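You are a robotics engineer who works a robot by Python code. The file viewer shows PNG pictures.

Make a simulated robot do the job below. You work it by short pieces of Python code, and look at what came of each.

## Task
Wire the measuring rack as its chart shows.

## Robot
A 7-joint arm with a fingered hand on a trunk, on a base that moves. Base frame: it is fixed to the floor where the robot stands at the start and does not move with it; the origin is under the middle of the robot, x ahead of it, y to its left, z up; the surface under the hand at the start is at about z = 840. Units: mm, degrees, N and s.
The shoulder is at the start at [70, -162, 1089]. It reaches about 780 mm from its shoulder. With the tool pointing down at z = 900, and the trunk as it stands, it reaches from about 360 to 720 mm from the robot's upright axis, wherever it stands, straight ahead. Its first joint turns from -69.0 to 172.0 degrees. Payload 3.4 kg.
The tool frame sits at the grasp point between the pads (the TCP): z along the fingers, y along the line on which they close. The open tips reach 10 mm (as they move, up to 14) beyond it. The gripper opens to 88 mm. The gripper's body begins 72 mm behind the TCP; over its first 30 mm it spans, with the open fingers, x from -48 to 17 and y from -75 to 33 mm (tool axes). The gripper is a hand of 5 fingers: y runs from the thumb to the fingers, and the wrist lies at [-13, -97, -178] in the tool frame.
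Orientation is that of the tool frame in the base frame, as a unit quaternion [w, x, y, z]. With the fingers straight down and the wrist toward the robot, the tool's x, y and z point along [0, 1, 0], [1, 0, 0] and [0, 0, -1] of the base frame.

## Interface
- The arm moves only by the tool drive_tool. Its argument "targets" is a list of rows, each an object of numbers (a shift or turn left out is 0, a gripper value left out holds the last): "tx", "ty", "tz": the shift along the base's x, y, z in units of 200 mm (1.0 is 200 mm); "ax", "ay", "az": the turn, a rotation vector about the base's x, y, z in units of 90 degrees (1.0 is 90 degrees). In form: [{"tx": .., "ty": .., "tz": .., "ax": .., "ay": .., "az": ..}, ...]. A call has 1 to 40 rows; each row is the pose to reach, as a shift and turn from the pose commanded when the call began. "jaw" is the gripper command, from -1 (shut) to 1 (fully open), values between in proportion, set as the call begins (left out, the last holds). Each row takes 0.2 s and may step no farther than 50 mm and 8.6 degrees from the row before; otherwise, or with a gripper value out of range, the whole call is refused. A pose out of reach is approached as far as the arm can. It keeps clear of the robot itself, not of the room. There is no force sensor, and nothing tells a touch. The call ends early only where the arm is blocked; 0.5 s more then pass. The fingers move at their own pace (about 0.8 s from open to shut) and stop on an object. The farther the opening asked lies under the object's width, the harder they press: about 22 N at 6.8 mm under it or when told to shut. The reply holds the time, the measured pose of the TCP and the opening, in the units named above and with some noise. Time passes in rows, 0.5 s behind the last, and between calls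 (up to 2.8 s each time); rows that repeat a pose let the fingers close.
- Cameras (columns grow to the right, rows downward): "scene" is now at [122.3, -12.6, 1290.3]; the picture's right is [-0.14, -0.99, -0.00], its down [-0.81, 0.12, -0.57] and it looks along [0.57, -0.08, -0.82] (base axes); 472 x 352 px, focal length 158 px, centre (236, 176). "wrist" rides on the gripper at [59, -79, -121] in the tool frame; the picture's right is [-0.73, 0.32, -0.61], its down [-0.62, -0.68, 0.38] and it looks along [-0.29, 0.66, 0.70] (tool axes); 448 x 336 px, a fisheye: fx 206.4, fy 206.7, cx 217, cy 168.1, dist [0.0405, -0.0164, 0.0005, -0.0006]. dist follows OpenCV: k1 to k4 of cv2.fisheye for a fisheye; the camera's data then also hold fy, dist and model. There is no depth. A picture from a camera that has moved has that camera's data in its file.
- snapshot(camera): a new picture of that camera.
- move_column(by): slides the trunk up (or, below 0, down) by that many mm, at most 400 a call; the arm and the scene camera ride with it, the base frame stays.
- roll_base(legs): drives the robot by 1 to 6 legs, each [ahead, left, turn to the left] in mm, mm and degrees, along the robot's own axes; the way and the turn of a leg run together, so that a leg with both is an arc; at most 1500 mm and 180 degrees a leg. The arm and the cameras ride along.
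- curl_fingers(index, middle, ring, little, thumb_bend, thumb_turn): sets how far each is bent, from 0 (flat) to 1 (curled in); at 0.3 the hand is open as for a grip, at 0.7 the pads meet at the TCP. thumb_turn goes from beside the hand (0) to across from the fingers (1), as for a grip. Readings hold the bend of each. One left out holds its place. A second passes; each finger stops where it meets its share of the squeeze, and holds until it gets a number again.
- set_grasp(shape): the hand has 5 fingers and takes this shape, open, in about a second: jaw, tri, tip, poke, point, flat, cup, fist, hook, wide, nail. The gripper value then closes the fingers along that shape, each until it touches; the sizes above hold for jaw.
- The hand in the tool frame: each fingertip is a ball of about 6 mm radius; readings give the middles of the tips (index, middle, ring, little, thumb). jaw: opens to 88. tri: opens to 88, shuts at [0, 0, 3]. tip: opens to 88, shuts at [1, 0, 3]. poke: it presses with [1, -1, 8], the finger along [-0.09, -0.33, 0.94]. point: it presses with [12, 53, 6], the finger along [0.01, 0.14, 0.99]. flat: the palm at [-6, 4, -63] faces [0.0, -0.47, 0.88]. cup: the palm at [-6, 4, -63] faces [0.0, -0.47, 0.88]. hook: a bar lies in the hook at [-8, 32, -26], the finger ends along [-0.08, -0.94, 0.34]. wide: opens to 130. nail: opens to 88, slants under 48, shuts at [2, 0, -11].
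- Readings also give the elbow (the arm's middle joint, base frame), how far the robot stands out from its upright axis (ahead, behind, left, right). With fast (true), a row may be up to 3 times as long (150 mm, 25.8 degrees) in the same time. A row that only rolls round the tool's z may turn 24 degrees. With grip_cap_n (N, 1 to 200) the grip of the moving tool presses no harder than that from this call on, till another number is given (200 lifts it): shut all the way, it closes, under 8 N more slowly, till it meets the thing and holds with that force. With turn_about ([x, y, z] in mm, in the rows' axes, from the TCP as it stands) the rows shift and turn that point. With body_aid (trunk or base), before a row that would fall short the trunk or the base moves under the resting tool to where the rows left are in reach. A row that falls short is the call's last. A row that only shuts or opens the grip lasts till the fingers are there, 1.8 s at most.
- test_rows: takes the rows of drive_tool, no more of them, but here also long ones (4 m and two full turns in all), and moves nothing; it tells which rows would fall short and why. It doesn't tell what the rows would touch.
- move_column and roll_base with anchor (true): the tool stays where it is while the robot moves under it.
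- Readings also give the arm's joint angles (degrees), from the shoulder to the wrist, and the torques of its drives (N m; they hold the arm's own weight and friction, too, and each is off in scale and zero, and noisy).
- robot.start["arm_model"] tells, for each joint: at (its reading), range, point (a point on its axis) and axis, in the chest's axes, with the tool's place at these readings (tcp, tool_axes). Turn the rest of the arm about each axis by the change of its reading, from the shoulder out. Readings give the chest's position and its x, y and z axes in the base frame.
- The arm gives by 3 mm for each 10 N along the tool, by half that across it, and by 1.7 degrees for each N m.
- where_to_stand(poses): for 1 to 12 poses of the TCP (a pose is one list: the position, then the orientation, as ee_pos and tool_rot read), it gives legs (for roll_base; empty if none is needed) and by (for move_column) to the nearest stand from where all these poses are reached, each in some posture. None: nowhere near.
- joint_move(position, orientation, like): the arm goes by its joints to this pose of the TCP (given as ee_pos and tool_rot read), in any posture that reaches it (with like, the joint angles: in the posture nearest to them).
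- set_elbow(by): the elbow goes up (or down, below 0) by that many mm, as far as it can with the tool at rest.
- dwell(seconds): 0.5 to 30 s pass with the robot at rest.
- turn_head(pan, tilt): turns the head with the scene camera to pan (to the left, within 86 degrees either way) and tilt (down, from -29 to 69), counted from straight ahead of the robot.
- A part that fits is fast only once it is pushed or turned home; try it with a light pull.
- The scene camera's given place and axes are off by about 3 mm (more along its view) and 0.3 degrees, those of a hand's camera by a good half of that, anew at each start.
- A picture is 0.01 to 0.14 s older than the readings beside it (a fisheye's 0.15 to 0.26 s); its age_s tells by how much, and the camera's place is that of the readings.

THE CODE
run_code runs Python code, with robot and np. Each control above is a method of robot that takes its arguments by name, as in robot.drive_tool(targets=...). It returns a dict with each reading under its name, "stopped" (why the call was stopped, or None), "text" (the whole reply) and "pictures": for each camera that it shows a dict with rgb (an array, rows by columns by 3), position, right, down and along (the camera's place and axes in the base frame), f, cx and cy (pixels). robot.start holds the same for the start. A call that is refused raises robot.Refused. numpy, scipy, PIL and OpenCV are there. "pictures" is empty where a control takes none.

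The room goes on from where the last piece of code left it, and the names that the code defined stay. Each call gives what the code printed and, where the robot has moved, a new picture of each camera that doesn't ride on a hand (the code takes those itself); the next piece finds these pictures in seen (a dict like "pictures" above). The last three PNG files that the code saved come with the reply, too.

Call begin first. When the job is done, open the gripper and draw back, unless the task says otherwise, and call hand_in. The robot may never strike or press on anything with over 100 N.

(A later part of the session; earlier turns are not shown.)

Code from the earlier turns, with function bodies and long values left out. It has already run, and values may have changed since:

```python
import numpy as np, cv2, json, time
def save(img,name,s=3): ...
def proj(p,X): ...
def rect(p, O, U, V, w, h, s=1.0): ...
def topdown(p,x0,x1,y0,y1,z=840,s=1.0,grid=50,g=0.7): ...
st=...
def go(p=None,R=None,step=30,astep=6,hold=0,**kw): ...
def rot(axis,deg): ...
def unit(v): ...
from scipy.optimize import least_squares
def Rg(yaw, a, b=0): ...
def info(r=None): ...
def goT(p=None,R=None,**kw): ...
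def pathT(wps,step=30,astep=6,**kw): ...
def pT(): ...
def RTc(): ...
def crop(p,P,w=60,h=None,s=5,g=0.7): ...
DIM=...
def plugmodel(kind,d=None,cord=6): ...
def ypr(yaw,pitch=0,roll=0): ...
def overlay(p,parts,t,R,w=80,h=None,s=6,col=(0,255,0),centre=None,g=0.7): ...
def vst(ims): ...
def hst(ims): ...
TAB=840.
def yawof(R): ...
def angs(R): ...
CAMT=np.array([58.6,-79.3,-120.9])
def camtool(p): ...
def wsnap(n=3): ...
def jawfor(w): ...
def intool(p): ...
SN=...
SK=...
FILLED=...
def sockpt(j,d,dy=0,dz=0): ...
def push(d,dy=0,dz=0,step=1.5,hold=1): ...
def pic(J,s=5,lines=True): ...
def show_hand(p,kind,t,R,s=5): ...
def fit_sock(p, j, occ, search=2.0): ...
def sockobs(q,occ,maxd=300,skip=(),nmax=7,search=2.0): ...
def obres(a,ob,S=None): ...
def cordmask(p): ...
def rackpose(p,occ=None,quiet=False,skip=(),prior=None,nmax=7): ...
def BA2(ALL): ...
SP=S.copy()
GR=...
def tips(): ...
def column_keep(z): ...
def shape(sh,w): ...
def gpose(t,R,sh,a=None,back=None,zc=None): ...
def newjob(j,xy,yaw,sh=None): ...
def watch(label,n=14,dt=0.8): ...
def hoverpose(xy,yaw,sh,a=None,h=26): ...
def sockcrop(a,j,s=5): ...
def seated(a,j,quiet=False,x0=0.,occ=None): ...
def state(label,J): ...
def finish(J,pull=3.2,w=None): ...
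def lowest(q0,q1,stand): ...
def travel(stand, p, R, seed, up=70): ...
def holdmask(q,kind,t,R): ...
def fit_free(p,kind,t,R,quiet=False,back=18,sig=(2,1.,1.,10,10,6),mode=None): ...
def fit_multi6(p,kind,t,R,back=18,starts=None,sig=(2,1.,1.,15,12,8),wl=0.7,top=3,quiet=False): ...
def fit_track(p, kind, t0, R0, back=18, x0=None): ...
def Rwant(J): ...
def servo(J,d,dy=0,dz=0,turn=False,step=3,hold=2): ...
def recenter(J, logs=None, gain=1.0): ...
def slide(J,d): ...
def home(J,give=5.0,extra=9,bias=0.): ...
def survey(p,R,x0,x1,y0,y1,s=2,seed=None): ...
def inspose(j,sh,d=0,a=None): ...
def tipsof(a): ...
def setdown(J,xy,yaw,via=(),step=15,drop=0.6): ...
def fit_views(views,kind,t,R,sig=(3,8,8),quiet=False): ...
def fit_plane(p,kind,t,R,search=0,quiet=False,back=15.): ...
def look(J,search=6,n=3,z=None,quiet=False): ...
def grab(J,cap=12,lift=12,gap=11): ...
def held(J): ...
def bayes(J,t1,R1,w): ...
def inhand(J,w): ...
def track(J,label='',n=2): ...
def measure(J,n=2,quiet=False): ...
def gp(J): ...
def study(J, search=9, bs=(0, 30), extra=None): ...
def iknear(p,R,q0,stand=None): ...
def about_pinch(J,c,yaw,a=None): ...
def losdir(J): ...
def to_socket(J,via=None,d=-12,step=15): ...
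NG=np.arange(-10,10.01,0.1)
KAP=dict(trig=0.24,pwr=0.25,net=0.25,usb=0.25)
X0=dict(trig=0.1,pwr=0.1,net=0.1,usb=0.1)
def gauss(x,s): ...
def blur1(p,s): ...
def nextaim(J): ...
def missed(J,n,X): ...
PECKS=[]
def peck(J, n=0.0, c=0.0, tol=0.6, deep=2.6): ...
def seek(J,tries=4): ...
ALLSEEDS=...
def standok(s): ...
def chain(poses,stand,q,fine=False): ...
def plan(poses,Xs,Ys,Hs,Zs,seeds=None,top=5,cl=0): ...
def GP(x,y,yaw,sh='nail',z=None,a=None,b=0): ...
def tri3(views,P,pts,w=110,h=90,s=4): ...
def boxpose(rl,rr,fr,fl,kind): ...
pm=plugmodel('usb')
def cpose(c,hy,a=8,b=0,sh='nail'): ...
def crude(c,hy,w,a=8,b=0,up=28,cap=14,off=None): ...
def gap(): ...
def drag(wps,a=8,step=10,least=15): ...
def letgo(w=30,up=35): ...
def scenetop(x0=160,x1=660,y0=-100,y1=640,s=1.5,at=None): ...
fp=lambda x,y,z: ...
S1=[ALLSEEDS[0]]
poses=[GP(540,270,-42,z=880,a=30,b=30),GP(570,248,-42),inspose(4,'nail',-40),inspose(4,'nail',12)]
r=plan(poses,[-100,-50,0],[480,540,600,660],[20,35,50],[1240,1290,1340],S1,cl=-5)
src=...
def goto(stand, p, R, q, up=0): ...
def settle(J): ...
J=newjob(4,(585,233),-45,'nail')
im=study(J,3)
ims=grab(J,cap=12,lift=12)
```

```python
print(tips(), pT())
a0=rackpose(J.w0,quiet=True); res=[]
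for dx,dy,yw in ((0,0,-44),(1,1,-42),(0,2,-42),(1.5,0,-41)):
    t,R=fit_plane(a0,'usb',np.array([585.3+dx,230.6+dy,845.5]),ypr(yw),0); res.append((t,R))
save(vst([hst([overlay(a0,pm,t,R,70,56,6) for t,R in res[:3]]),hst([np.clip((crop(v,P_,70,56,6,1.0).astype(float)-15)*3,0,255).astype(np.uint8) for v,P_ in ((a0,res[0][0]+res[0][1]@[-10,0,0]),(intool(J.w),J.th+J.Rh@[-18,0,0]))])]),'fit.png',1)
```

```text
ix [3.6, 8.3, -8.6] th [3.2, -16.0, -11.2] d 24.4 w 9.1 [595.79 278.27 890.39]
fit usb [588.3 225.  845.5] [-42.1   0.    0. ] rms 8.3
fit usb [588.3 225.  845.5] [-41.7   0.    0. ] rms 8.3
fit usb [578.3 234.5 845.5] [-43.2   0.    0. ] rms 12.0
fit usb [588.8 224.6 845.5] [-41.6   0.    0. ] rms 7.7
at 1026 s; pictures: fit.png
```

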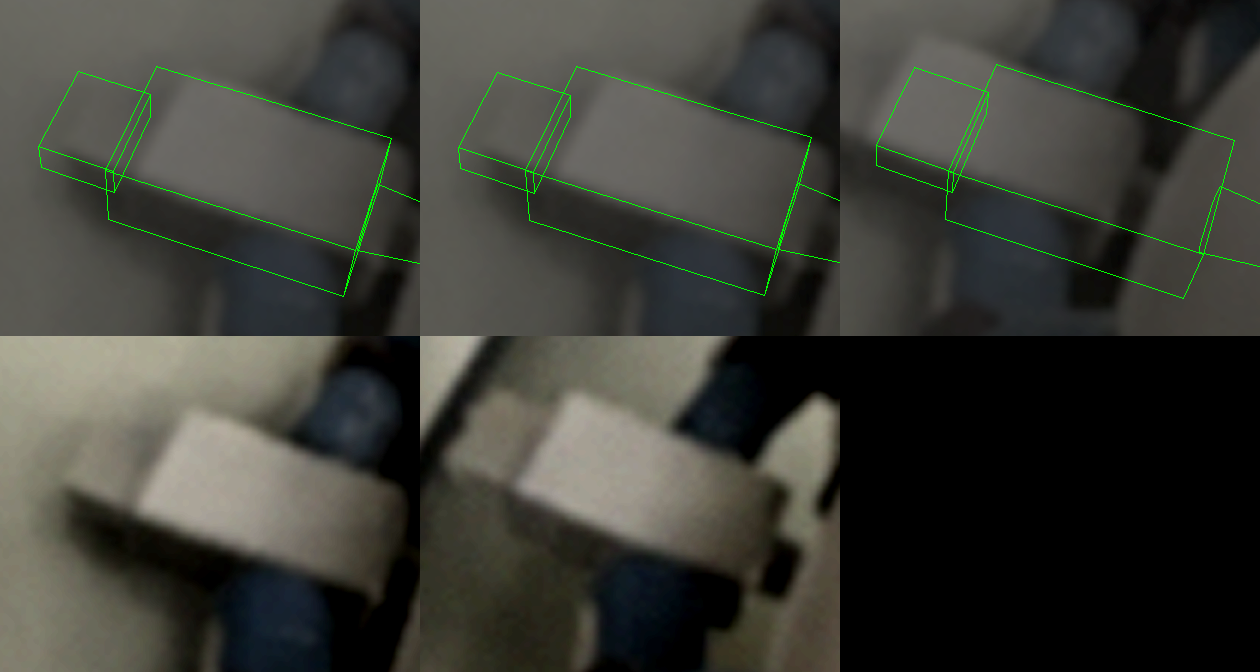

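```python
src='''
from scipy.ndimage import map_coordinates,gaussian_filter
EOFF=dict(usb=np.zeros(4),net=np.zeros(4))
def edgedefs(kind):
    L,W,H=DIM[kind][:3]; o=EOFF[kind]; xs=np.arange(-L+3,-1.4,2.); ys=np.arange(-W/2+2,W/2-1.9,1.7); z=H/2
    E=[(np.c_[xs,0*xs+W/2+o[0],0*xs+z],[1,0,0],[0,1,0],1.),(np.c_[xs,0*xs-W/2-o[1],0*xs+z],[1,0,0],[0,-1,0],0.7),(np.c_[0*ys+o[2],ys,0*ys+z],[0,1,0],[1,0,0],1.),(np.c_[0*ys-L-o[3],ys,0*ys+z],[0,1,0],[-1,0,0],0.35)]
    return E
def edgeobs(p,kind,t,R,rng=3.,occ=None):
    if 'logL' not in p: p['logL']=gaussian_filter(np.sqrt(p['rgb'].astype(float).mean(-1)+2),0.6)
    I=p['logL']; out=[]; s=np.arange(-rng-1,rng+1.01,0.25)
    for k,(P,d,n,w) in enumerate(edgedefs(kind)):
        X=P@R.T+t; uv=proj(p,X); dv=proj(p,X+R@np.array(d)*0.5)-uv; dv/=np.linalg.norm(dv,axis=1)[:,None]; nv=dv[:,::-1]*[1,-1]
        nv*=np.sign(((proj(p,X+R@np.array(n)*0.5)-uv)*nv).sum(1))[:,None]
        for Pi,u,a,b in zip(P,uv,dv,nv):
            if occ is not None and occ[int(round(u[1]-2*b[1])),int(round(u[0]-2*b[0]))]: continue
            Q=u+s[:,None,None]*b+np.array([-1.2,0,1.2])[None,:,None]*a; f=map_coordinates(I,[Q[...,1],Q[...,0]],order=3,prefilter=False).mean(1)
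            g=-(f[6:]-f[:-6])/1.5; ss=s[3:-3]; g=np.where(g>0,g,-g*(0.0 if k in(0,3) else 0.6)); sc=g*np.exp(-0.5*(ss/(rng*1.1))**2); i=int(np.argmax(sc))
            while 0<i<len(g)-1 and max(g[i-1],g[i+1])>g[i]: i+=1 if g[i+1]>g[i-1] else -1
            if i in(0,len(g)-1) or g[i]<0.07: continue
            x=ss[i]+0.25*(g[i-1]-g[i+1])/(2*(g[i-1]-2*g[i]+g[i+1])-1e-12)
            out.append((k,Pi,u+x*b,b,w*min(1,g[i]/0.25),x))
    return out
def edgeres(p,ob,t,R):
    P=np.array([o[1] for o in ob]); return ((proj(p,P@R.T+t)-np.array([o[2] for o in ob]))*np.array([o[3] for o in ob])).sum(1)*np.array([o[4] for o in ob])
def edgefit(p,kind,P,x,prior,rngs=(4,2.5,2),occ=None,sig=0.3):
    x=np.array(x,float)
    for rng in rngs:
        ob=edgeobs(p,kind,*P(x),rng,occ)
        def f(x):
            r=edgeres(p,ob,*P(x))/sig; k=1.2*max(1,rng/2); return np.r_[np.sign(r)*k*np.sqrt(np.log1p((r/k)**2)),prior(x)]
        x=least_squares(f,x,diff_step=None,x_scale=1.).x
    r=edgeres(p,ob,*P(x)); st.ob=ob; st.rms=float(np.median(np.abs(r))*100); return x
def edge_plane(p,kind,t,R,rngs=(4,2.5,2),quiet=False):
    b=np.array([15.,0,0])
    def P(x):
        R1=rot([0,0,1],x[2]+1e-9)@R; return t+[x[0],x[1],0]+(R1-R)@b,R1
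    x=edgefit(p,kind,P,np.zeros(3),lambda x:x/[5,5,15],rngs); t,R=P(x)
    if not quiet: print('edges',t.round(1),angs(R).round(1),'n',len(st.ob),'mad %.0f'%st.rms)
    return t,R
def showedges(p,kind,t,R,ob=None,w=70,h=56,s=6):
    C=t+R@[-10,0,0]; im=overlay(p,plugmodel(kind)[2:],t,R,w,h,s,g=0.6); c=proj(p,C)
    for o in (st.ob if ob is None else ob): u=(o[2]-c+[w/2,h/2])*s; cv2.circle(im,(int(u[0]),int(u[1])),2,(255,int(255*(1-o[4])),0),-1)
    return im
'''
exec(src); open('lib35.py','w').write(src)
t0,R0=np.array([585.3,230.6,845.5]),ypr(-46.5); ims=[]
for v in J.V:
    t,R=fit_plane(v,'usb',t0,R0,0); ob=edgeobs(v,'usb',t,R,2.5); print([np.round(np.median([o[5] for o in ob if o[0]==k] or [9]),2) for k in range(4)])
    t,R=edge_plane(v,'usb',t,R); ims.append(showedges(v,'usb',t,R))
t,R=edge_plane(a0,'usb',t0,ypr(-43),rngs=(5,4,2.5,2)); ims.append(showedges(a0,'usb',t,R))
print([np.round(np.median([o[5] for o in st.ob if o[0]==k] or [9]),2) for k in range(4)])
save(hst(ims),'fit.png',1)
```

```text
fit usb [585.8 230.2 845.5] [-46.6   0.    0. ] rms 2.6
[np.float64(0.28), np.float64(0.63), np.float64(-0.79), np.float64(0.26)]
edges [585.5 230.9 845.5] [-45.5   0.    0. ] n 42 mad 29
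fit usb [585.4 229.8 845.5] [-45.5   0.    0. ] rms 2.7
[np.float64(0.25), np.float64(0.41), np.float64(-0.03), np.float64(-0.09)]
edges [585.4 229.9 845.5] [-45.9   0.    0. ] n 42 mad 16
edges [585.6 227.2 845.5] [-43.7   0.    0. ] n 42 mad 16
[np.float64(0.04), np.float64(-0.02), np.float64(-0.03), np.float64(-0.27)]
at 1026 s; pictures: fit.png
```

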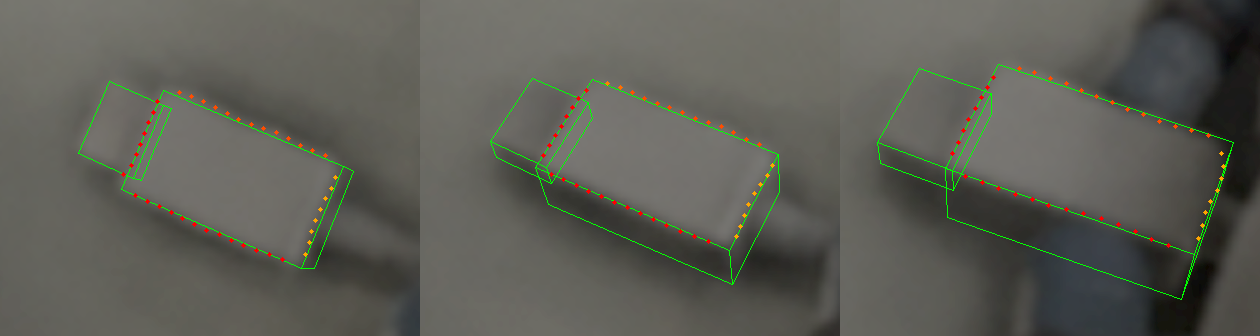

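```python
src='''
def tipprior(J,w):
    P0=J.th0+J.Rh0@[-J.back,0,0]; T=tipsof(w); T0=tipsof(J.w0)
    yt=(J.Rh0.T@(T.mean(0)-P0))[1]-0.3*J.c0[1]+0.2
    l=np.degrees(J.Rh0.T@((T[0]-T[1])-(T0[0]-T0[1]))/(DIM[J.kind][1]+10))
    return yt,0.8*l[0],-0.4*l[2]
def edge_hand(J,w,sig=0.7):
    q=intool(w); b=np.array([-J.back,0,0.]); P0=J.th0+J.Rh0@b; yt,yw,rl=tipprior(J,w)
    def P(x):
        R=J.Rh0@ypr(x[3],x[4],x[5]); return P0+J.Rh0@x[:3]-R@b,R
    pr=lambda x:(x-[0,yt,0,yw,1,rl])/[3,0.55,1.2,3.,4,3.]
    x=getattr(J,'xe',None); x=edgefit(q,J.kind,P,np.zeros(6) if x is None else x,pr,(4,2.5,2),sig=sig)
    J.xe=x; J.dp=x[:5]; J.x2=x[[0,1,5]]; J.rms=st.rms; J.th,J.Rh=P(x); J.raw=(J.th,J.Rh); J.w=w; J.ob=st.ob
EDGE={'usb'}
def inhand(J,w):
    if J.kind in EDGE: return edge_hand(J,w)
    t1,R1=fit_track(w,J.kind,J.th0,J.Rh0,J.back,getattr(J,'x2',None)); J.x2=st.x2; J.rms=st.rms; J.raw=(t1,R1); J.th,J.Rh=bayes(J,t1,R1,w); J.w=w
if '_fit_plane' not in globals(): _fit_plane=fit_plane
def fit_plane(p,kind,t,R,search=0,quiet=False,back=15.):
    if kind=='usb': return edge_plane(p,kind,t,R,rngs=(6,4,2.5,2) if search else (3,2.5,2),quiet=quiet)
    return _fit_plane(p,kind,t,R,search,quiet,back)
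'''
exec(src); open('lib36.py','w').write(src)
tt,Rt=camtool(a0); J.th0,J.Rh0=Rt.T@(t-tt),Rt.T@R; c=J.Rh0.T@(tipsof(J.w0).mean(0)-J.th0); J.back=-c[0]; J.c0=c; J.xe=None; print(c)
inhand(J,J.w0); print(J.xe.round(1))
J.log=[]
for k in range(2): measure(J,n=3); print(J.xe.round(1),J.rms)
save(hst([showedges(intool(J.w),'usb',J.th,J.Rh),pic(J),pic(J,lines=False)]),'fit.png',1)
```

```text
[-17.7    1.16   0.93]
[-0.2  0.6  0.8 -0.1 -0.2  0.9]
  tip [-21.3  -1.1  -0.2] ang [-1.  1. -0.] trk [-0.3  0.8  1.9] dp [-0.3  0.8  0.9 -2.   2.4] off [-1.8 -0.5  0.1] n 6
[-0.3  0.8  0.9 -2.   2.4  1.9] 15.743683623066518
  tip [-21.3  -1.2  -0.1] ang [-2.  1. -0.] trk [-0.3  0.8  1.8] dp [-0.3  0.8  0.9 -2.1  2.6] off [-1.8 -0.5  0.1] n 6
[-0.3  0.8  0.9 -2.1  2.6  1.8] 16.86958360502912
at 1026 s; pictures: fit.png
```

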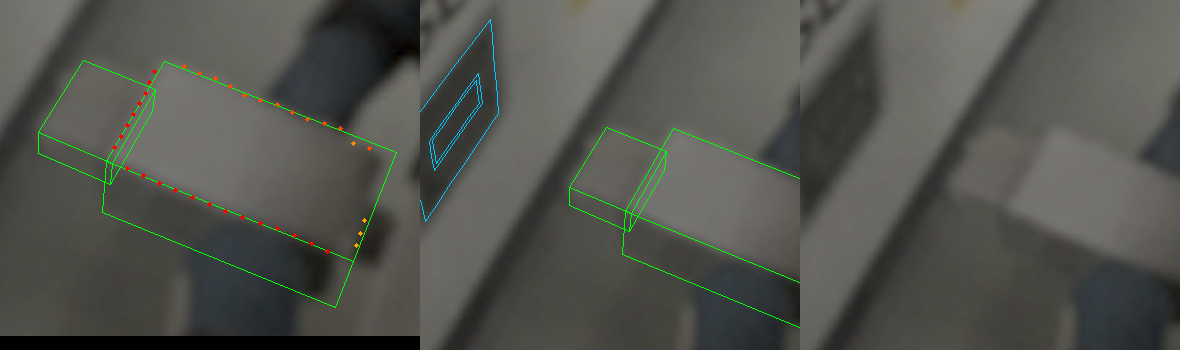

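```python
J.post=None
servo(J,-7,turn=True); measure(J)
ok=seek(J,3); print(ok)
save(hst([showedges(intool(J.w),'usb',J.th,J.Rh,J.ob),pic(J),pic(J,lines=False)]),'fit.png',1)
```

```text
tip [-6.7 -0.4 -1. ] ang [-1. -0. -0.] trk [-0.3  0.6  1.6] dp [-0.3  0.6  0.7 -2.9  2. ] off [-1.1  0.  -0.6] n 6
peck n -0.0 miss X [-3.4, -0.8, -0.8] n,c -1.2 -0.6 ang [-1. -2. -1.] dp [-1.2  0.8  1.3 -2.3  0. ] off [-1.7 -0.3  0.2]
peck n -2.9 miss X [-3.9, -2.8, -0.7, -0.6] n,c -1.9 1.5 ang [-0. -2.  1.] dp [-1.6  0.3  0.1 -1.9  0.7] off [-1.4  1.5 -1.2]
peck n -2.9 miss X [-3.8, -2.5, -0.9, -1.0] n,c -2.3 -0.8 ang [-3. -3.  0.] dp [-1.9  0.9  1.3 -4.2 -0.5] off [-1.4  0.1 -0.2]
False
at 1043 s; pictures: scene, fit.png
```

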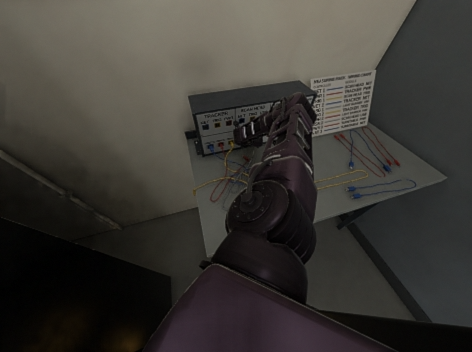

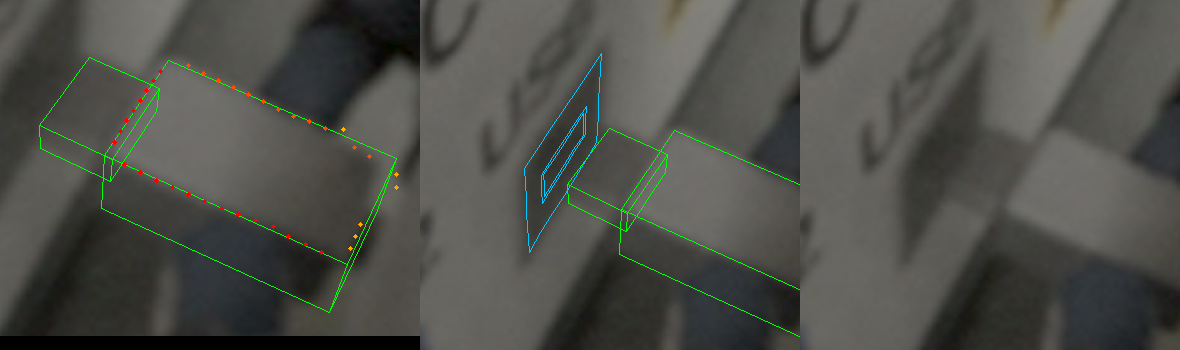

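```python
ims=[]
s_=np.arange(6,15,0.5); print(s_)
for a,th,Rh in [(J.w0,J.th0,J.Rh0)]+[l[:3] for l in J.log[0:4]]+[J.log[-1][:3]]:
    q=intool(a); L=a['rgb'].astype(float).mean(-1)
    pr=np.mean([(lambda uv:map_coordinates(L,[uv[:,1],uv[:,0]],order=1))(proj(q,th+np.c_[s_,0*s_+y,0*s_+2.25]@Rh.T)) for y in (-4,-2,0,2,4)],0); print(pr.round())
    im=rect(q,th+Rh@[-10,12,2.25],Rh[:,0],-Rh[:,1],30,24,12); im=np.clip((im.astype(float)-20)*3.2,0,255).astype(np.uint8).copy()
    cv2.rectangle(im,(120,72),(240,216),(0,255,0),1); ims.append(im)
save(vst([hst(ims[:3]),hst(ims[3:])]),'fit.png',1)
for l in J.log: print(l[6].round(1),l[7].round(1),l[0]['off'].round(1))
```

```text
[ 6.   6.5  7.   7.5  8.   8.5  9.   9.5 10.  10.5 11.  11.5 12.  12.5 13.  13.5 14.  14.5]
[55. 56. 56. 57. 57. 57. 58. 58. 57. 56. 56. 56. 56. 56. 57. 58. 59. 59.]
[50. 50. 50. 51. 50. 50. 48. 44. 38. 32. 26. 21. 19. 19. 22. 31. 41. 51.]
[51. 52. 52. 52. 52. 51. 49. 45. 39. 32. 26. 22. 20. 20. 24. 33. 43. 53.]
[30. 29. 28. 27. 27. 27. 28. 32. 37. 41. 40. 36. 31. 25. 21. 19. 18. 18.]
[27. 26. 25. 25. 24. 23. 21. 19. 17. 17. 17. 18. 18. 17. 16. 16. 16. 17.]
[33. 33. 32. 32. 31. 30. 29. 27. 24. 22. 21. 20. 19. 19. 18. 18. 18. 18.]
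[-21.3  -1.1  -0.2] [-0.3  0.8  0.9 -2.   2.4] [-1.8 -0.5  0.1]
[-21.3  -1.2  -0.1] [-0.3  0.8  0.9 -2.1  2.6] [-1.8 -0.5  0.1]
[-6.7 -0.4 -1. ] [-0.3  0.6  0.7 -2.9  2. ] [-1.1  0.  -0.6]
[-4.2  0.3 -1.5] [-1.   0.7  0.6 -2.8 -0.8] [-1.1  0.2 -0.6]
[-3.4 -0.3 -0.1] [-1.   0.7  0.6 -2.7 -0.8] [-1.4 -0.1 -0.9]
[-0.8 -0.2  1. ] [-0.9  0.7  0.6 -2.6 -0.4] [-0.7 -0.2 -0.1]
[-0.8  0.1  1.3] [-1.2  0.8  1.3 -2.3  0. ] [-1.7 -0.3  0.2]
[-3.7  0.2 -0.7] [-0.4  0.4  0.4 -3.1 -1.5] [-0.3  0.4 -0.2]
[-5.3  0.5  1.9] [-0.7  0.5  0.2 -4.4  0. ] [-1.3 -0.  -1.2]
[-3.6  1.8  3.3] [-0.6  0.4  0.2 -3.8  0.5] [-1.1 -0.  -0.6]
[-3.9  1.7  3.1] [-0.7  0.5  0.2 -4.6 -0.5] [-1.1  0.4  0.5]
[-2.8  1.9  3.1] [-0.6  0.4  0.2 -3.8  0.7] [-2.1  0.5  0.6]
[-0.7  3.4  2.2] [-1.1  0.7  0.8 -1.8  0.8] [-0.8  0.9 -0.4]
[-0.6  2.3  0.8] [-1.6  0.3  0.1 -1.9  0.7] [-1.4  1.5 -1.2]
[-4.2  0.9  1.7] [-1.1  0.7  0.8 -4.1  0.3] [-0.5  0.7 -0.9]
[-3.8  2.3  2.5] [-0.6  0.8  0.6 -2.9  1.1] [-0.8  0.8 -0.9]
[-2.5  2.7  2.9] [-0.6  0.8  0.6 -2.8  1.2] [-1.5  1.6 -0.5]
[-0.9  0.2  3.1] [-1.3  0.8  0.5 -4.   1.1] [-0.6  0.6  0.1]
[-1.   0.6  2.4] [-1.9  0.9  1.3 -4.2 -0.5] [-1.4  0.1 -0.2]
[-4.9  1.8  2.4] [-1.5  0.9  1.1 -5.4  1. ] [-0.2  1.6 -0.6]
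at 1043 s; pictures: fit.png
```

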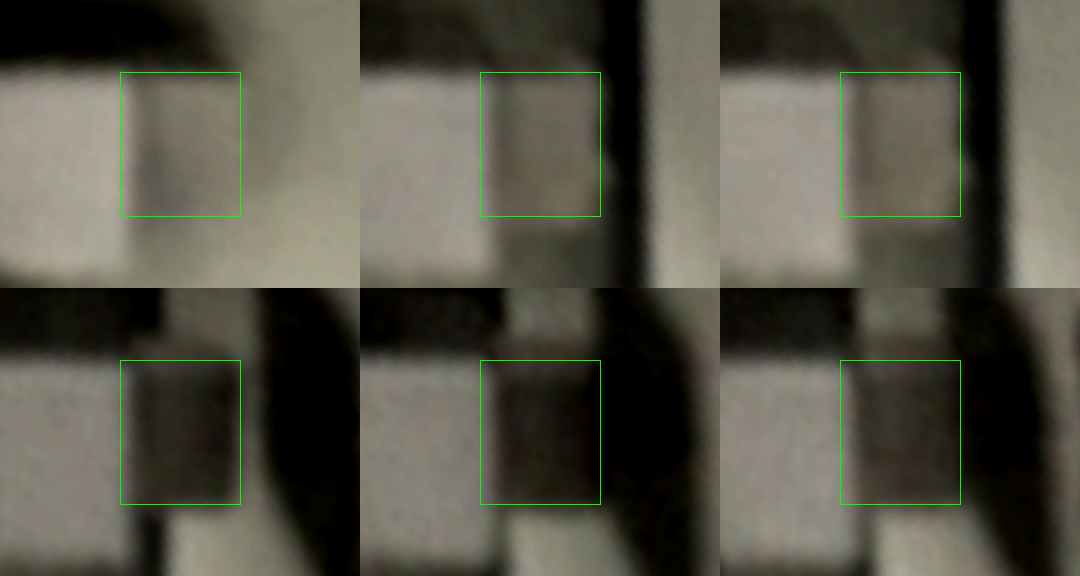

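```python
src='''
DIM['usb'][3]=10.2
CG=np.arange(-2.5,2.51,0.1); NN,CC=np.meshgrid(NG,CG,indexing='ij')
def nextaim(J):
    if J.post is None: J.post=(gauss(NN-0.3,1.7)+0.15*gauss(NN-1,4))*(gauss(CC,0.4)+0.1*gauss(CC,1.))
    p=gaussian_filter(J.post,6.); i=np.unravel_index(np.argmax(p),p.shape); return float(NN[i]),float(CC[i])
def missed(J,n,c,X):
    J.post=J.post*(1-0.9*np.exp(-(np.hypot(NN-n,CC-c)/1.0)**4))
    if X is not None: J.post=J.post*(gauss(X-X0[J.kind]-KAP[J.kind]*NN,0.55)+0.15)**(1/(1+J.nm)); J.nm+=1
    J.post=gaussian_filter(J.post,(3.,1.)); J.post/=J.post.sum()
def peck(J,n=0.,c=0.,deep=2.4):
    v=losdir(J); u=np.array([v[1],-v[0]]); aim=-v*n+u*c; Xc=getattr(J,'Xc',None) if getattr(J,'Xc',None) is not None else X0[J.kind]+KAP[J.kind]*n
    for k in range(4):
        big=np.abs(J.ang[:2 if J.kind in('trig','pwr') else 3]).max()>3.5 and k<2
        if not big and np.linalg.norm(J.rel[1:]-aim)<1.3 and Xc-5.5<J.rel[0]<Xc-1.8: break
        servo(J,Xc-(5.5 if big else 3.8),*aim,hold=1,turn=big,step=4); measure(J,n=1,quiet=True)
    tr=[J.rel.round(1)]; lag=0; fwd=0; ok=False; touch=None
    for k in range(18):
        r0=J.rel.copy(); e=aim-r0[1:]; en=np.hypot(e@v*0.7,e@u); g=Xc-r0[0]
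        if g>2.6: s=1.5
        elif g>-0.5 and lag<0.3: s=0.9 if en<0.45 else (0.45 if g>1.3 else 0.12 if k<13 else 0.9)
        else: s=1.1
        cor=np.clip(e*0.65,-1.2,1.2) if g>-0.5 and lag<0.3 else np.zeros(2)
        push(s,*cor,step=2.5,hold=1); measure(J,n=1,quiet=True); adv=J.rel[0]-r0[0]; tr.append(J.rel.round(1)); fwd+=s
        lag=0 if (J.rel[0]<Xc-1.2 or fwd<1.6) else max(0,lag+s-adv-0.12)
        if J.rel[0]>max(Xc,0)+deep: ok=True; break
        if lag>(1.0 if J.rel[0]<Xc+1.0 else 1.9): break
    nn=-float(J.rel[1:]@v); cc=float(J.rel[1:]@u)
    print('peck %.1f %.1f'%(n,c),'IN' if ok else 'miss','steps',k+1,'X',[float(x[0]) for x in tr[-5:]],'n,c %.1f %.1f'%(nn,cc),'ang',J.ang.round(0),'dp',J.dp.round(1))
    PECKS.append((J.j,len(J.log)-1,ok,nn,cc,float(J.rel[0])))
    if not ok:
        missed(J,nn,cc,J.rel[0]); J.Xc=min(max(x[0] for x in tr[-2:]),Xc+0.6)
        push(-lag-4.0,step=3,hold=1); measure(J,n=1,quiet=True)
    return ok
def seek(J,tries=4):
    if J.post is None: J.nm=0; J.Xc=None
    for k in range(tries):
        if peck(J,*nextaim(J)): return True
        if abs(J.dp[2])>(2.6 if J.kind in('trig','pwr') else 4) or abs(J.dp[0])>4: print('grip has shifted',J.dp.round(1)); return False
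    return False
'''
exec(src); open('lib37.py','w').write(src)
J.post=None; measure(J)
ok=seek(J,3); print(ok)
save(hst([showedges(intool(J.w),'usb',J.th,J.Rh,J.ob),pic(J),pic(J,lines=False)]),'fit.png',1)
```

```text
tip [-4.4  1.8  2.4] ang [-4. -1.  1.] trk [-1.5  0.9  2.9] dp [-1.5  0.9  1.1 -5.3  1. ] off [-0.3  1.6 -0.7] n 6
peck 0.3 0.0 IN steps 11 X [-0.3, 1.6, 1.7, 2.3, 2.6] n,c 1.7 1.0 ang [ 4. -3. -1.] dp [-2.2  0.4 -0.  -1.3 -1.6]
True
at 1053 s; pictures: scene, fit.png
```

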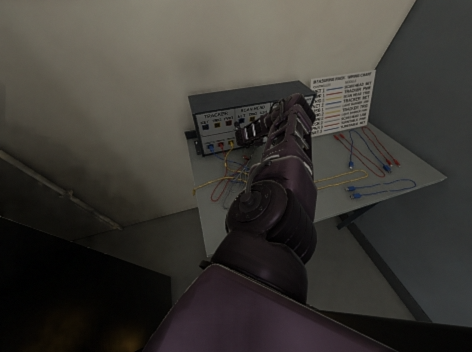

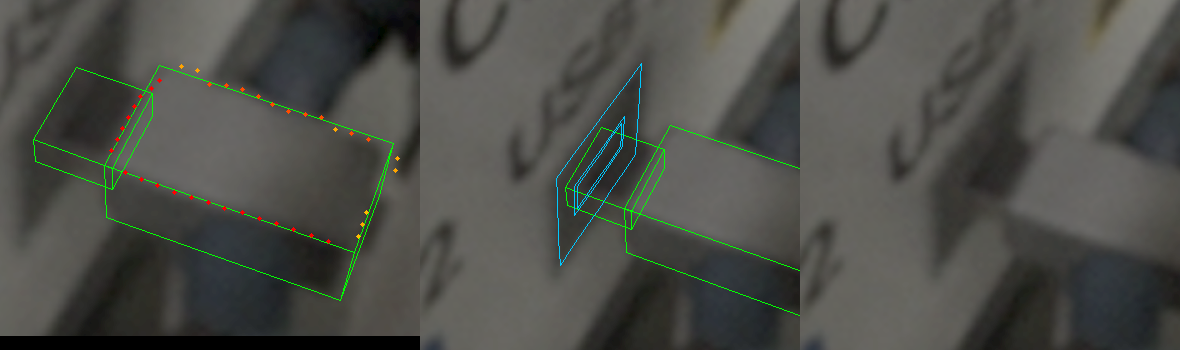

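```python
src='''
def square(J,gain=0.9):
    v=losdir(J); u=np.array([v[1],-v[0]]); tt,Rt=camtool(J.a); P=RK.T@(tt+Rt@(J.th+J.Rh@[-J.back,0,0])-SP[J.j])
    e=-u*(P[1:]@u)+v*np.clip((J.rel[1:]-P[1:])@v*0.5,-1,1); print('pinch off axis',P[1:].round(1),'move',e.round(1))
    if np.linalg.norm(e)>0.5: push(0.3,*(e*gain),step=1,hold=1); measure(J,n=1)
def neutral(J):
    c=[l[0]['off'] for l in J.log[-14:] if -5<l[6][0]<-0.8]
    return np.median(c[-4:],0) if c else J.log[-2][0]['off'].copy()
'''
exec(src); open('lib38.py','w').write(src)
J.offn=neutral(J); print(J.offn)
square(J)
ims=home(J)
save(hst(ims+[showedges(J.a,'usb',sockpt(4,0.3),RK,[])]),'fit.png',1)
```

```text
[-0.75  1.75 -1.09]
pinch off axis [-2.  -0.7] move [ 1.  -0.7]
  tip [ 2.8 -0.2 -2.2] ang [ 4. -3. -1.] trk [-2.5  0.4  1.9] dp [-2.5  0.4  0.1 -0.9 -1.8] off [-2.2 -0.4  0.4] n 6
   push handX 622.8 give 4.5 off [-5.3 -0.4  0.5] tq45 [-3.39, -2.29] camX 600 w 8.6
   push handX 625.0 give 4.2 off [-5.  -0.5  0.3] tq45 [-2.35, -2.13] camX 602 w 8.7
   push handX 627.0 give 4.2 off [-4.9  0.  -0.1] tq45 [-3.84, -2.76] camX 604 w 9.0
   push handX 628.1 give 5.1 off [-6.3  0.1  0.5] tq45 [-3.51, -3.0] camX 605 w 8.4
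advanced 8.4 of 8.2
at 1059 s; pictures: scene, fit.png
```

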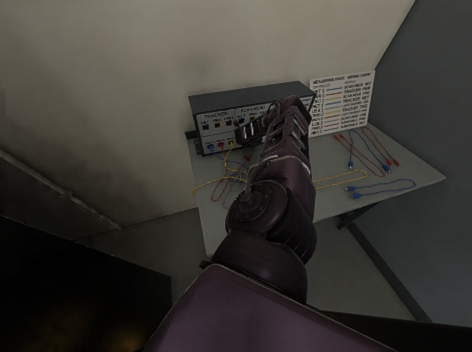

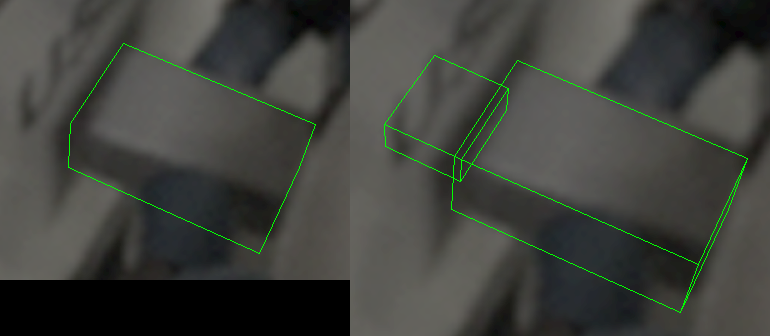

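```python
src='''
def seat_edges(a,j,x0=0.,quiet=False):
    kind=SK[j]; P=lambda x:(sockpt(j,x[0],x[1]),RK@ypr(x[2]))
    x=edgefit(a,kind,P,[x0,0,0],lambda x:(x-[x0,0,0])/[4,0.8,3],(4,2.5,2))
    if not quiet: print('seat by edges',SN[j],x.round(2),'front pts',sum(o[0]==2 for o in st.ob),'edge res',[float(np.round(np.median([o[5] for o in st.ob if o[0]==k] or [9]),2)) for k in range(4)])
    return x
if '_seated' not in globals(): _seated=seated
def seated(a,j,quiet=False,x0=0.,occ=None):
    return seat_edges(a,j,x0,quiet) if SK[j]=='usb' else _seated(a,j,quiet,x0,occ)
'''
exec(src); open('lib39.py','w').write(src)
x=seat_edges(J.a,4,-1.5); ims=[]
for k in range(3):
    push(1.5,step=0.8); state('push',J); x=seat_edges(J.a,4,x[0]); ims.append(showedges(J.a,'usb',sockpt(4,x[0],x[1]),RK@ypr(x[2])))
    if J.give>7 or x[0]>0.2 and J.give>5.5: break
save(hst(ims),'fit.png',1)
```

```text
seat by edges USB 1 [-1.32  0.4   6.24] front pts 8 edge res [-0.08, -0.24, 0.02, 1.79]
   push handX 629.1 give 5.7 off [-6.6  0.4  0.9] tq45 [-4.48, -3.02] camX 606 w 8.3
seat by edges USB 1 [-1.47  0.42  6.3 ] front pts 8 edge res [0.01, -0.54, 0.02, 1.5]
   push handX 629.9 give 6.4 off [-7.1  0.6  1.1] tq45 [-5.5, -3.46] camX 607 w 8.5
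seat by edges USB 1 [-1.49  0.52  7.11] front pts 8 edge res [-0.11, -0.34, 0.05, 0.11]
   push handX 630.5 give 7.3 off [-8.   0.7  1.2] tq45 [-5.32, -3.65] camX 608 w 8.1
seat by edges USB 1 [-1.51  0.36  6.21] front pts 8 edge res [-0.08, -0.6, 0.02, -0.17]
at 1061 s; pictures: scene, fit.png
```

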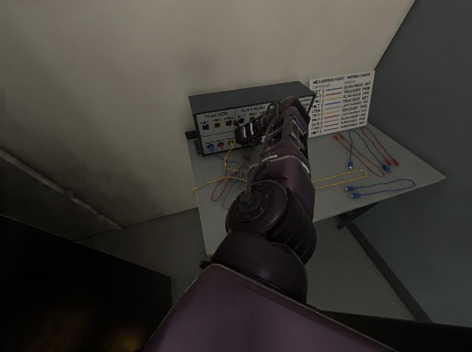

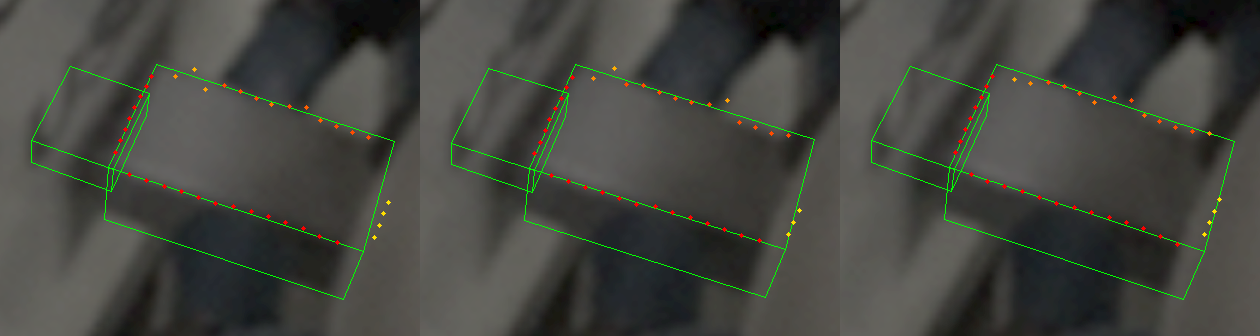

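```python
push(-6.5,step=2); state('eased',J); x=seat_edges(J.a,4,-1.5)
push(0,1.6,-1.6,step=1); state('side',J); x=seat_edges(J.a,4,-1.5); ims=[]
for k in range(4):
    push(2.0,step=1); state('push',J); x=seat_edges(J.a,4,x[0]); ims.append(showedges(J.a,'usb',sockpt(4,x[0],x[1]),RK@ypr(x[2])))
    if J.give>6.3 or x[0]>0.0 and J.give>5: break
save(hst(ims[-3:]),'fit.png',1)
```

```text
eased handX 630.2 give 1.0 off [-2.   0.6  1.1] tq45 [-2.7, -1.59] camX 607 w 8.1
seat by edges USB 1 [-1.52  0.44  6.55] front pts 8 edge res [-0.03, -0.78, -0.01, 0.03]
   side handX 629.5 give 1.8 off [-2.8 -0.7  2.2] tq45 [-1.93, -1.17] camX 607 w 8.1
seat by edges USB 1 [-1.49  0.55  6.17] front pts 8 edge res [-0.02, -0.98, 0.06, 0.94]
   push handX 629.6 give 3.7 off [-4.7 -0.6  1.9] tq45 [-2.6, -1.56] camX 607 w 8.6
seat by edges USB 1 [-1.57  0.48  5.81] front pts 8 edge res [-0.06, -1.07, 0.02, 0.58]
   push handX 629.8 give 5.4 off [-6.2 -0.5  1.8] tq45 [-3.65, -2.91] camX 607 w 8.7
seat by edges USB 1 [-1.53  0.62  6.06] front pts 8 edge res [-0.09, -1.09, 0.02, 0.4]
   push handX 630.2 give 7.1 off [-7.7 -0.4  1.9] tq45 [-4.48, -3.31] camX 608 w 8.7
seat by edges USB 1 [-1.56  0.53  5.62] front pts 8 edge res [-0.05, -0.81, -0.04, -0.24]
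at 1065 s; pictures: scene, fit.png
```

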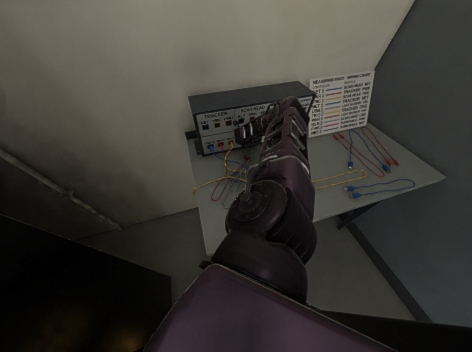

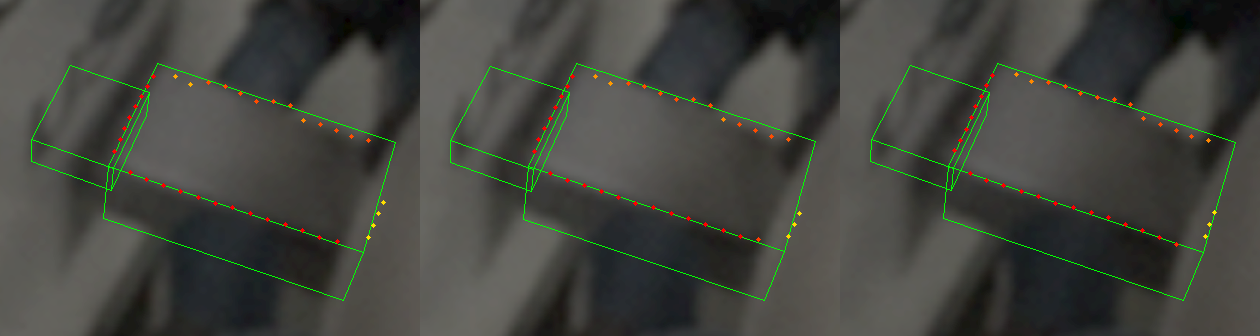

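```python
push(-7.0,-1.2,1.6,step=2); go(hold=3,jaw=jawfor(27),quiet=True,free=False)
goT(pT()+[-6,0,15],step=6,quiet=True,free=False); V=[]
for p,R in (([585,268,918],Rg(0,34)),([570,255,935],Rg(0,30,32)),([560,235,925],Rg(-25,45,-15))):
    print((np.array(p)+R@CAMT).round()); goT(np.array(p,float),R,step=15,hold=3,quiet=True); V.append(rackpose(wsnap(4),quiet=True,skip=(4,)))
src='''
def edge_views(V,kind,t,R,pri=(4,2,2,10,10,6)):
    P=lambda x:(t+R@x[:3],R@ypr(x[3],x[4],x[5])); x=np.zeros(6)
    for rng in (4,2.5,2):
        ob=[edgeobs(a,kind,*P(x),rng) for a in V]
        def f(x):
            r=np.concatenate([edgeres(a,o,*P(x)) for a,o in zip(V,ob)])/0.35; k=1.2*max(1,rng/2); return np.r_[np.sign(r)*k*np.sqrt(np.log1p((r/k)**2)),x/pri]
        x=least_squares(f,x).x
    st.obs=ob; return (*P(x),x)
'''
exec(src); open('lib40.py','w').write(src)
t,R,x=edge_views(V,'usb',sockpt(4,0),RK); print(x.round(2))
save(vst([hst([showedges(a,'usb',t,R,o) for a,o in zip(V,st.obs)]),hst([crop(a,t+R@[-10,0,0],70,56,6,0.6) for a in V])]),'fit.png',1)
```

```text
[ 566.  347. 1051.]
[ 560.  251. 1091.]
[ 566.  353. 1027.]
[-1.33  0.39 -0.47 -0.22  3.37 -2.23]
at 1077 s; pictures: scene, fit.png
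```

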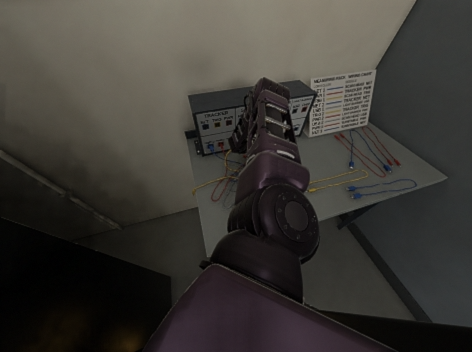

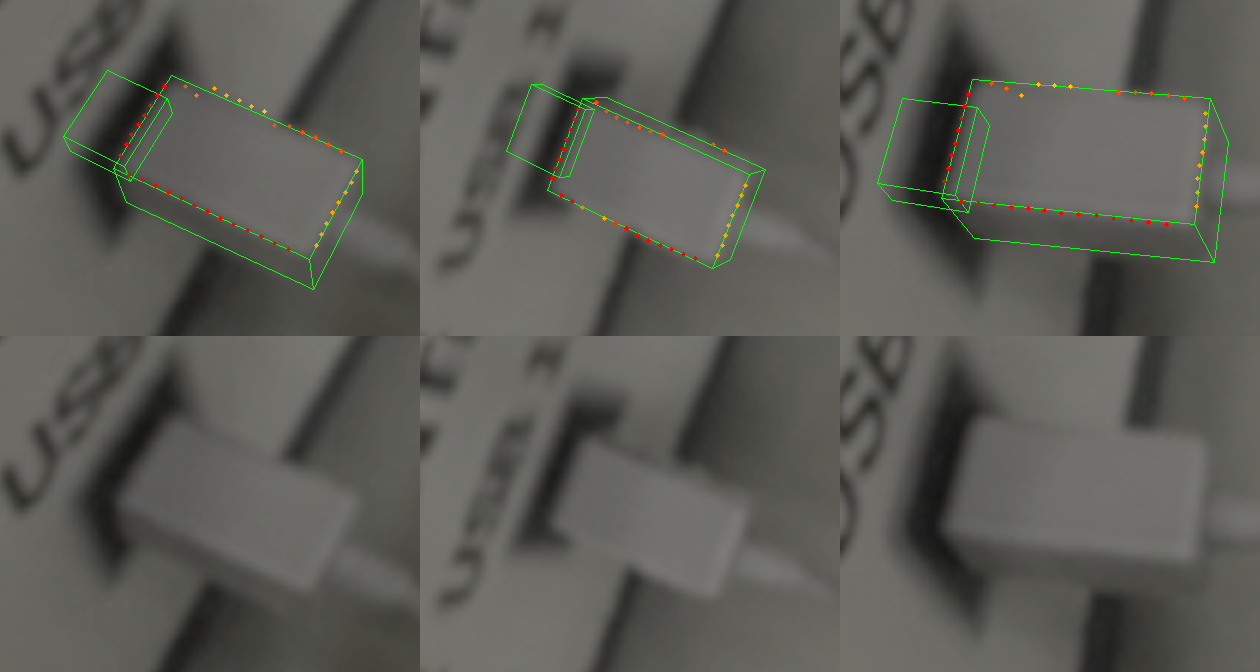

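```python
src='''
def regrip(J,back=20,dz=-0.5,gap_=10):
    R=RK@Rg(0,GR[J.sh]['a']); p=sockpt(J.j,-back,0,dz)-R@GR[J.sh]['P']
    pathT([(p+[-30,0,30],R),(p+[-8,0,16],R)],step=14,hold=2,quiet=True,jaw=jawfor(DIM[J.kind][1]+gap_))
    o=rackpose(wsnap(2),quiet=True,skip=(J.j,))['off']; goT(p-o+[-2,0,2],step=5,hold=1,quiet=True,free=False)
    o=rackpose(wsnap(2),quiet=True,skip=(J.j,))['off']; goT(p-o,step=2,hold=1,quiet=True,free=False)
    J.off0=rackpose(wsnap(2),quiet=True,skip=(J.j,))['off']
    go(hold=3,jaw=-1,grip_cap_n=5,quiet=True,free=False); go(hold=2,jaw=-1,grip_cap_n=200,quiet=True,free=False); print(tips(),J.off0.round(1))
'''
exec(src); open('lib41.py','w').write(src)
regrip(J,20.5); state('regrip',J); x=seat_edges(J.a,4,-1.3); ims=[]
for k in range(6):
    push(1.8,step=0.9); state('push',J); x=seat_edges(J.a,4,x[0]); ims.append(showedges(J.a,'usb',sockpt(4,x[0],x[1]),RK@ypr(x[2])))
    if J.give>7 or x[0]>-0.3 and J.give>5: break
save(hst(ims[-3:]),'fit.png',1)
```

```text
ix [2.7, 8.9, -8.8] th [1.7, -14.7, -10.9] d 23.7 w 8.7 [-0.7 -0.1 -0.2]
   regrip handX 621.4 give 0.1 off [-0.7  0.5 -0.2] tq45 [-2.5, -0.34] camX 603 w 8.7
seat by edges USB 1 [-2.26  1.21  0.73] front pts 8 edge res [-0.22, -0.44, -0.03, -0.56]
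   push handX 621.3 give 2.0 off [-2.5 -0.1 -0.4] tq45 [-3.95, -1.12] camX 603 w 8.2
seat by edges USB 1 [-2.08  0.84 -0.85] front pts 8 edge res [-0.15, -0.24, -0.02, -0.28]
   push handX 621.3 give 3.7 off [-4.1 -0.2 -0.2] tq45 [-4.69, -1.3] camX 603 w 8.2
seat by edges USB 1 [-2.21  0.95  1.49] front pts 8 edge res [-0.01, -0.25, 0.0, -0.5]
   push handX 621.7 give 5.2 off [-5.4 -0.1 -0.4] tq45 [-5.35, -1.96] camX 604 w 8.2
seat by edges USB 1 [-2.55  1.24  2.92] front pts 8 edge res [-0.04, -0.35, -0.11, -1.38]
   push handX 622.2 give 6.4 off [-6.7 -0.2 -0.3] tq45 [-5.97, -1.99] camX 604 w 8.2
seat by edges USB 1 [-2.11  1.1   2.68] front pts 8 edge res [-0.1, -0.45, 0.04, -0.59]
   push handX 623.2 give 7.3 off [-7.3 -0.4  0. ] tq45 [-7.0, -2.62] camX 605 w 8.2
seat by edges USB 1 [-2.27  1.16  2.93] front pts 8 edge res [-0.08, -0.78, -0.07, -0.73]
at 1087 s; pictures: scene, fit.png
```

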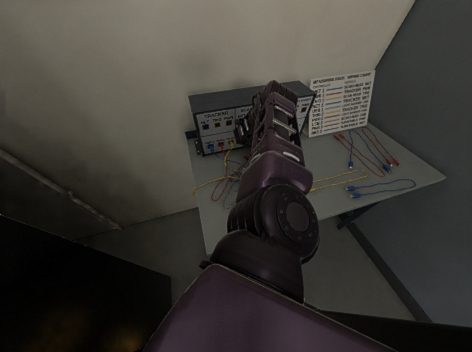

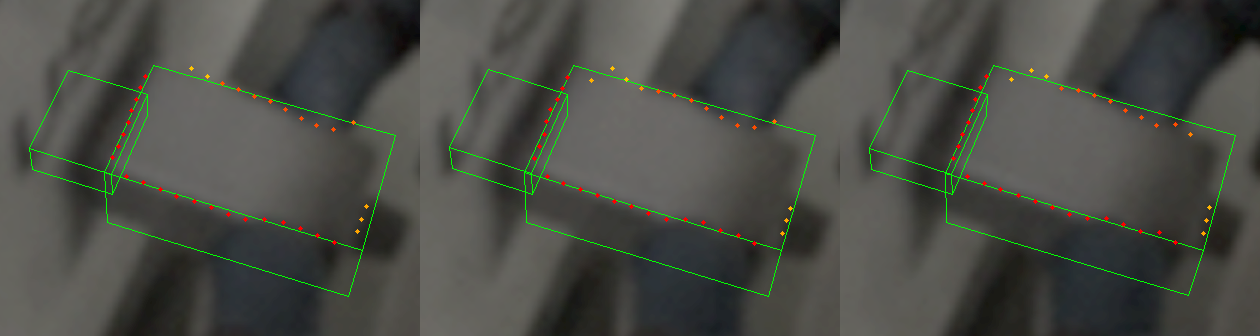

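```python
push(-7.0,step=2); state('ease',J)
for k in range(5):
    push(-1.3,step=0.7); state('pull',J); x=seat_edges(J.a,4,x[0])
    if x[0]<-3.6 or J.give<-3.6: break
save(showedges(J.a,'usb',sockpt(4,x[0],x[1]),RK@ypr(x[2])),'fit.png',1)
```

```text
ease handX 622.9 give 0.5 off [-1.  -0.   0.1] tq45 [-2.52, -0.82] camX 605 w 8.5
   pull handX 621.5 give 0.7 off [-1.3  0.4 -0.5] tq45 [-2.93, -0.36] camX 603 w 8.1
seat by edges USB 1 [-2.21  1.15  0.05] front pts 8 edge res [-0.15, -0.64, -0.08, -0.6]
   pull handX 621.4 give -0.5 off [-0.1  0.5 -0.4] tq45 [-2.35, -0.17] camX 603 w 7.6
seat by edges USB 1 [-2.07  0.84 -0.68] front pts 8 edge res [-0.23, -0.91, -0.07, -0.19]
   pull handX 621.0 give -1.4 off [ 0.9  0.5 -0.4] tq45 [-1.46, 0.32] camX 603 w 7.5
seat by edges USB 1 [-1.82  0.68 -1.71] front pts 8 edge res [-0.3, -0.51, 0.03, 0.28]
   pull handX 620.3 give -2.1 off [ 1.5  0.7 -0.7] tq45 [-1.26, 0.65] camX 602 w 7.4
seat by edges USB 1 [-1.91  0.65 -1.99] front pts 8 edge res [-0.23, -0.37, -0.02, 0.19]
   pull handX 619.7 give -2.7 off [ 2.1  1.  -0.6] tq45 [-0.67, 0.98] camX 601 w 7.1
seat by edges USB 1 [-1.94  0.47 -3.13] front pts 8 edge res [-0.15, -0.43, 0.03, 0.42]
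at 1092 s; pictures: scene, fit.png
```

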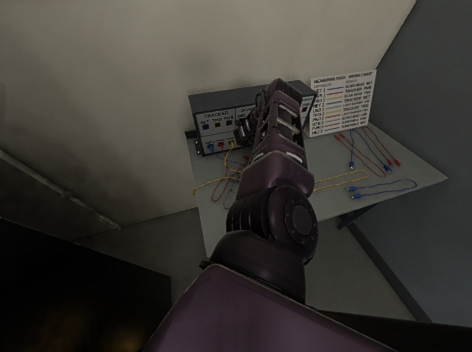

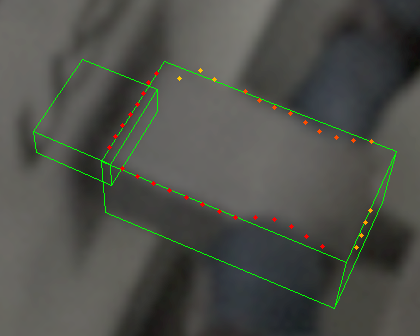

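```python
src='''
def release(J,w=None):
    push(-J.give,step=2); go(hold=3,jaw=jawfor(w or DIM[J.kind][1]+11),quiet=True,free=False)
    goT(pT()+[-6,0,15],step=6,quiet=True,free=False); goT(pT()+[-32,-12,10],step=12,hold=2,quiet=True)
    a=rackpose(wsnap(4),skip=(J.j,),quiet=True); x=seated(a,J.j); J.seat=x; J.a=a; return sockcrop(a,J.j)
'''
exec(src); open('lib42.py','w').write(src)
push(9.5,step=1.5); state('press',J)
im=release(J); FILLED[4]=float(J.seat[0])
goT([500,300,960],Rg(0,30,10),hold=2,quiet=True); w=wsnap(3)
save(hst([im,topdown(w,380,660,150,520,z=850,s=2.8,grid=50)]),'top.png',1); info()
```

```text
press handX 621.5 give 4.9 off [-5.1 -0.5 -0.3] tq45 [-4.99, -1.53] camX 604 w 7.4
seat by edges USB 1 [-1.87  0.59 -2.53] front pts 8 edge res [-0.01, 0.09, 0.13, 0.79]
t 1100.0 posT [501.2 299.6 959. ] err [ 1.1 -0.3 -0.9] rerr [-0.  -0.2 -0.2] q [ -17  124  -59  114 -139   37   34] elb [ 321  360 1374] w 27.9 chz 1234.6
at 1100 s; pictures: scene, top.png
```

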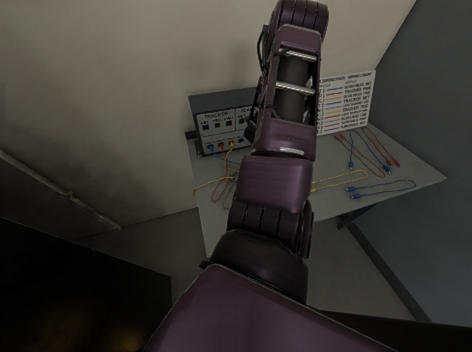

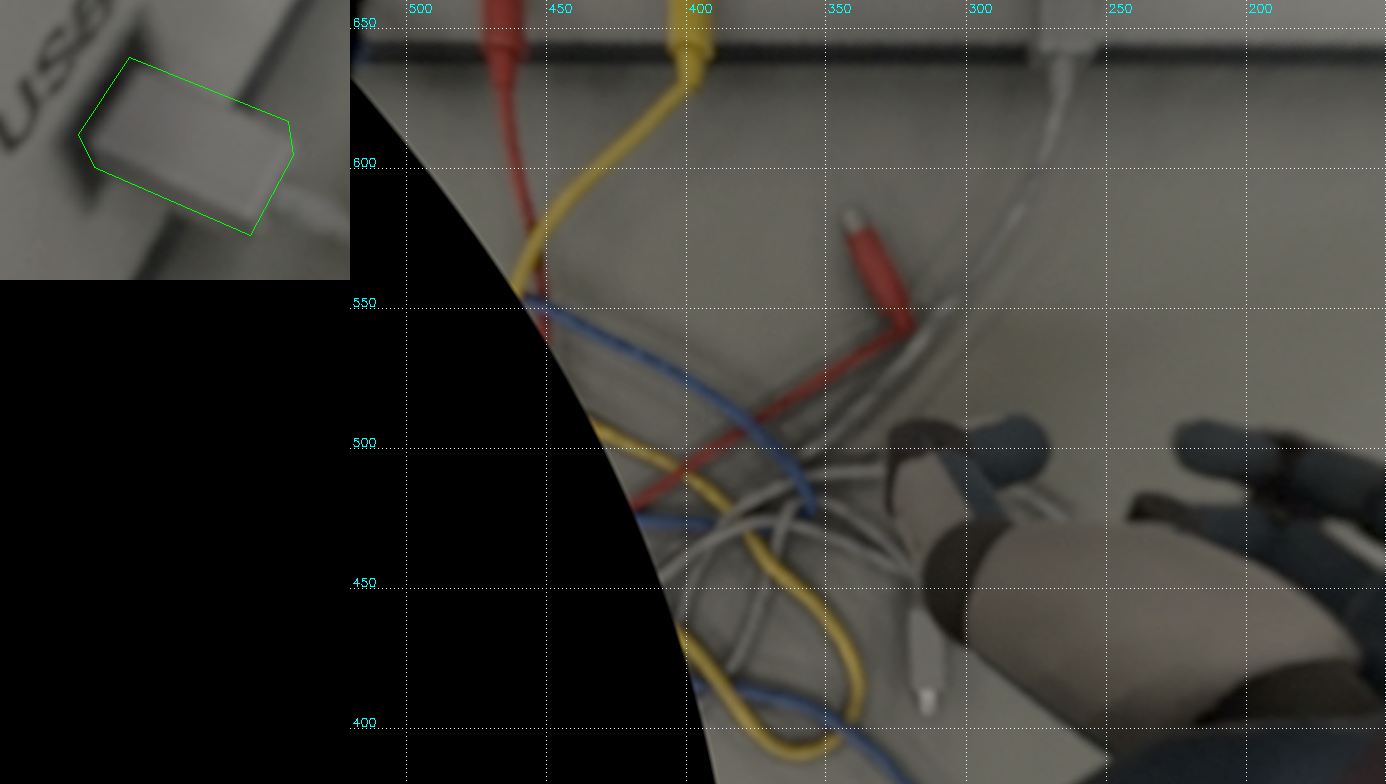

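```python
poses=[GP(562,329,27,a=14),GP(540,400,27,z=940,a=14),GP(520,550,20,a=14),GP(470,325,24,a=8),GP(380,420,24,z=980,a=8),GP(260,500,24,z=900,a=8)]
r=plan(poses,[-200,-150,-100],[480,540,600,660],[10,30,50],[1260,1340],[ALLSEEDS[0]],cl=0)
```

```text
-11.4 59 (-100, 540, 10, 1260) [  69   32 -110   51 -133   55  -53] [  85   33 -117   76 -128   72  -42] [  70    1 -119   39 -121   72  -36] [  76   41 -123   80 -133   68  -35] [ 108   31 -141  118 -114   80  -10] [  96    2 -146  123 -112   78   25]
at 1100 s; pictures: none, as the robot has not moved
```

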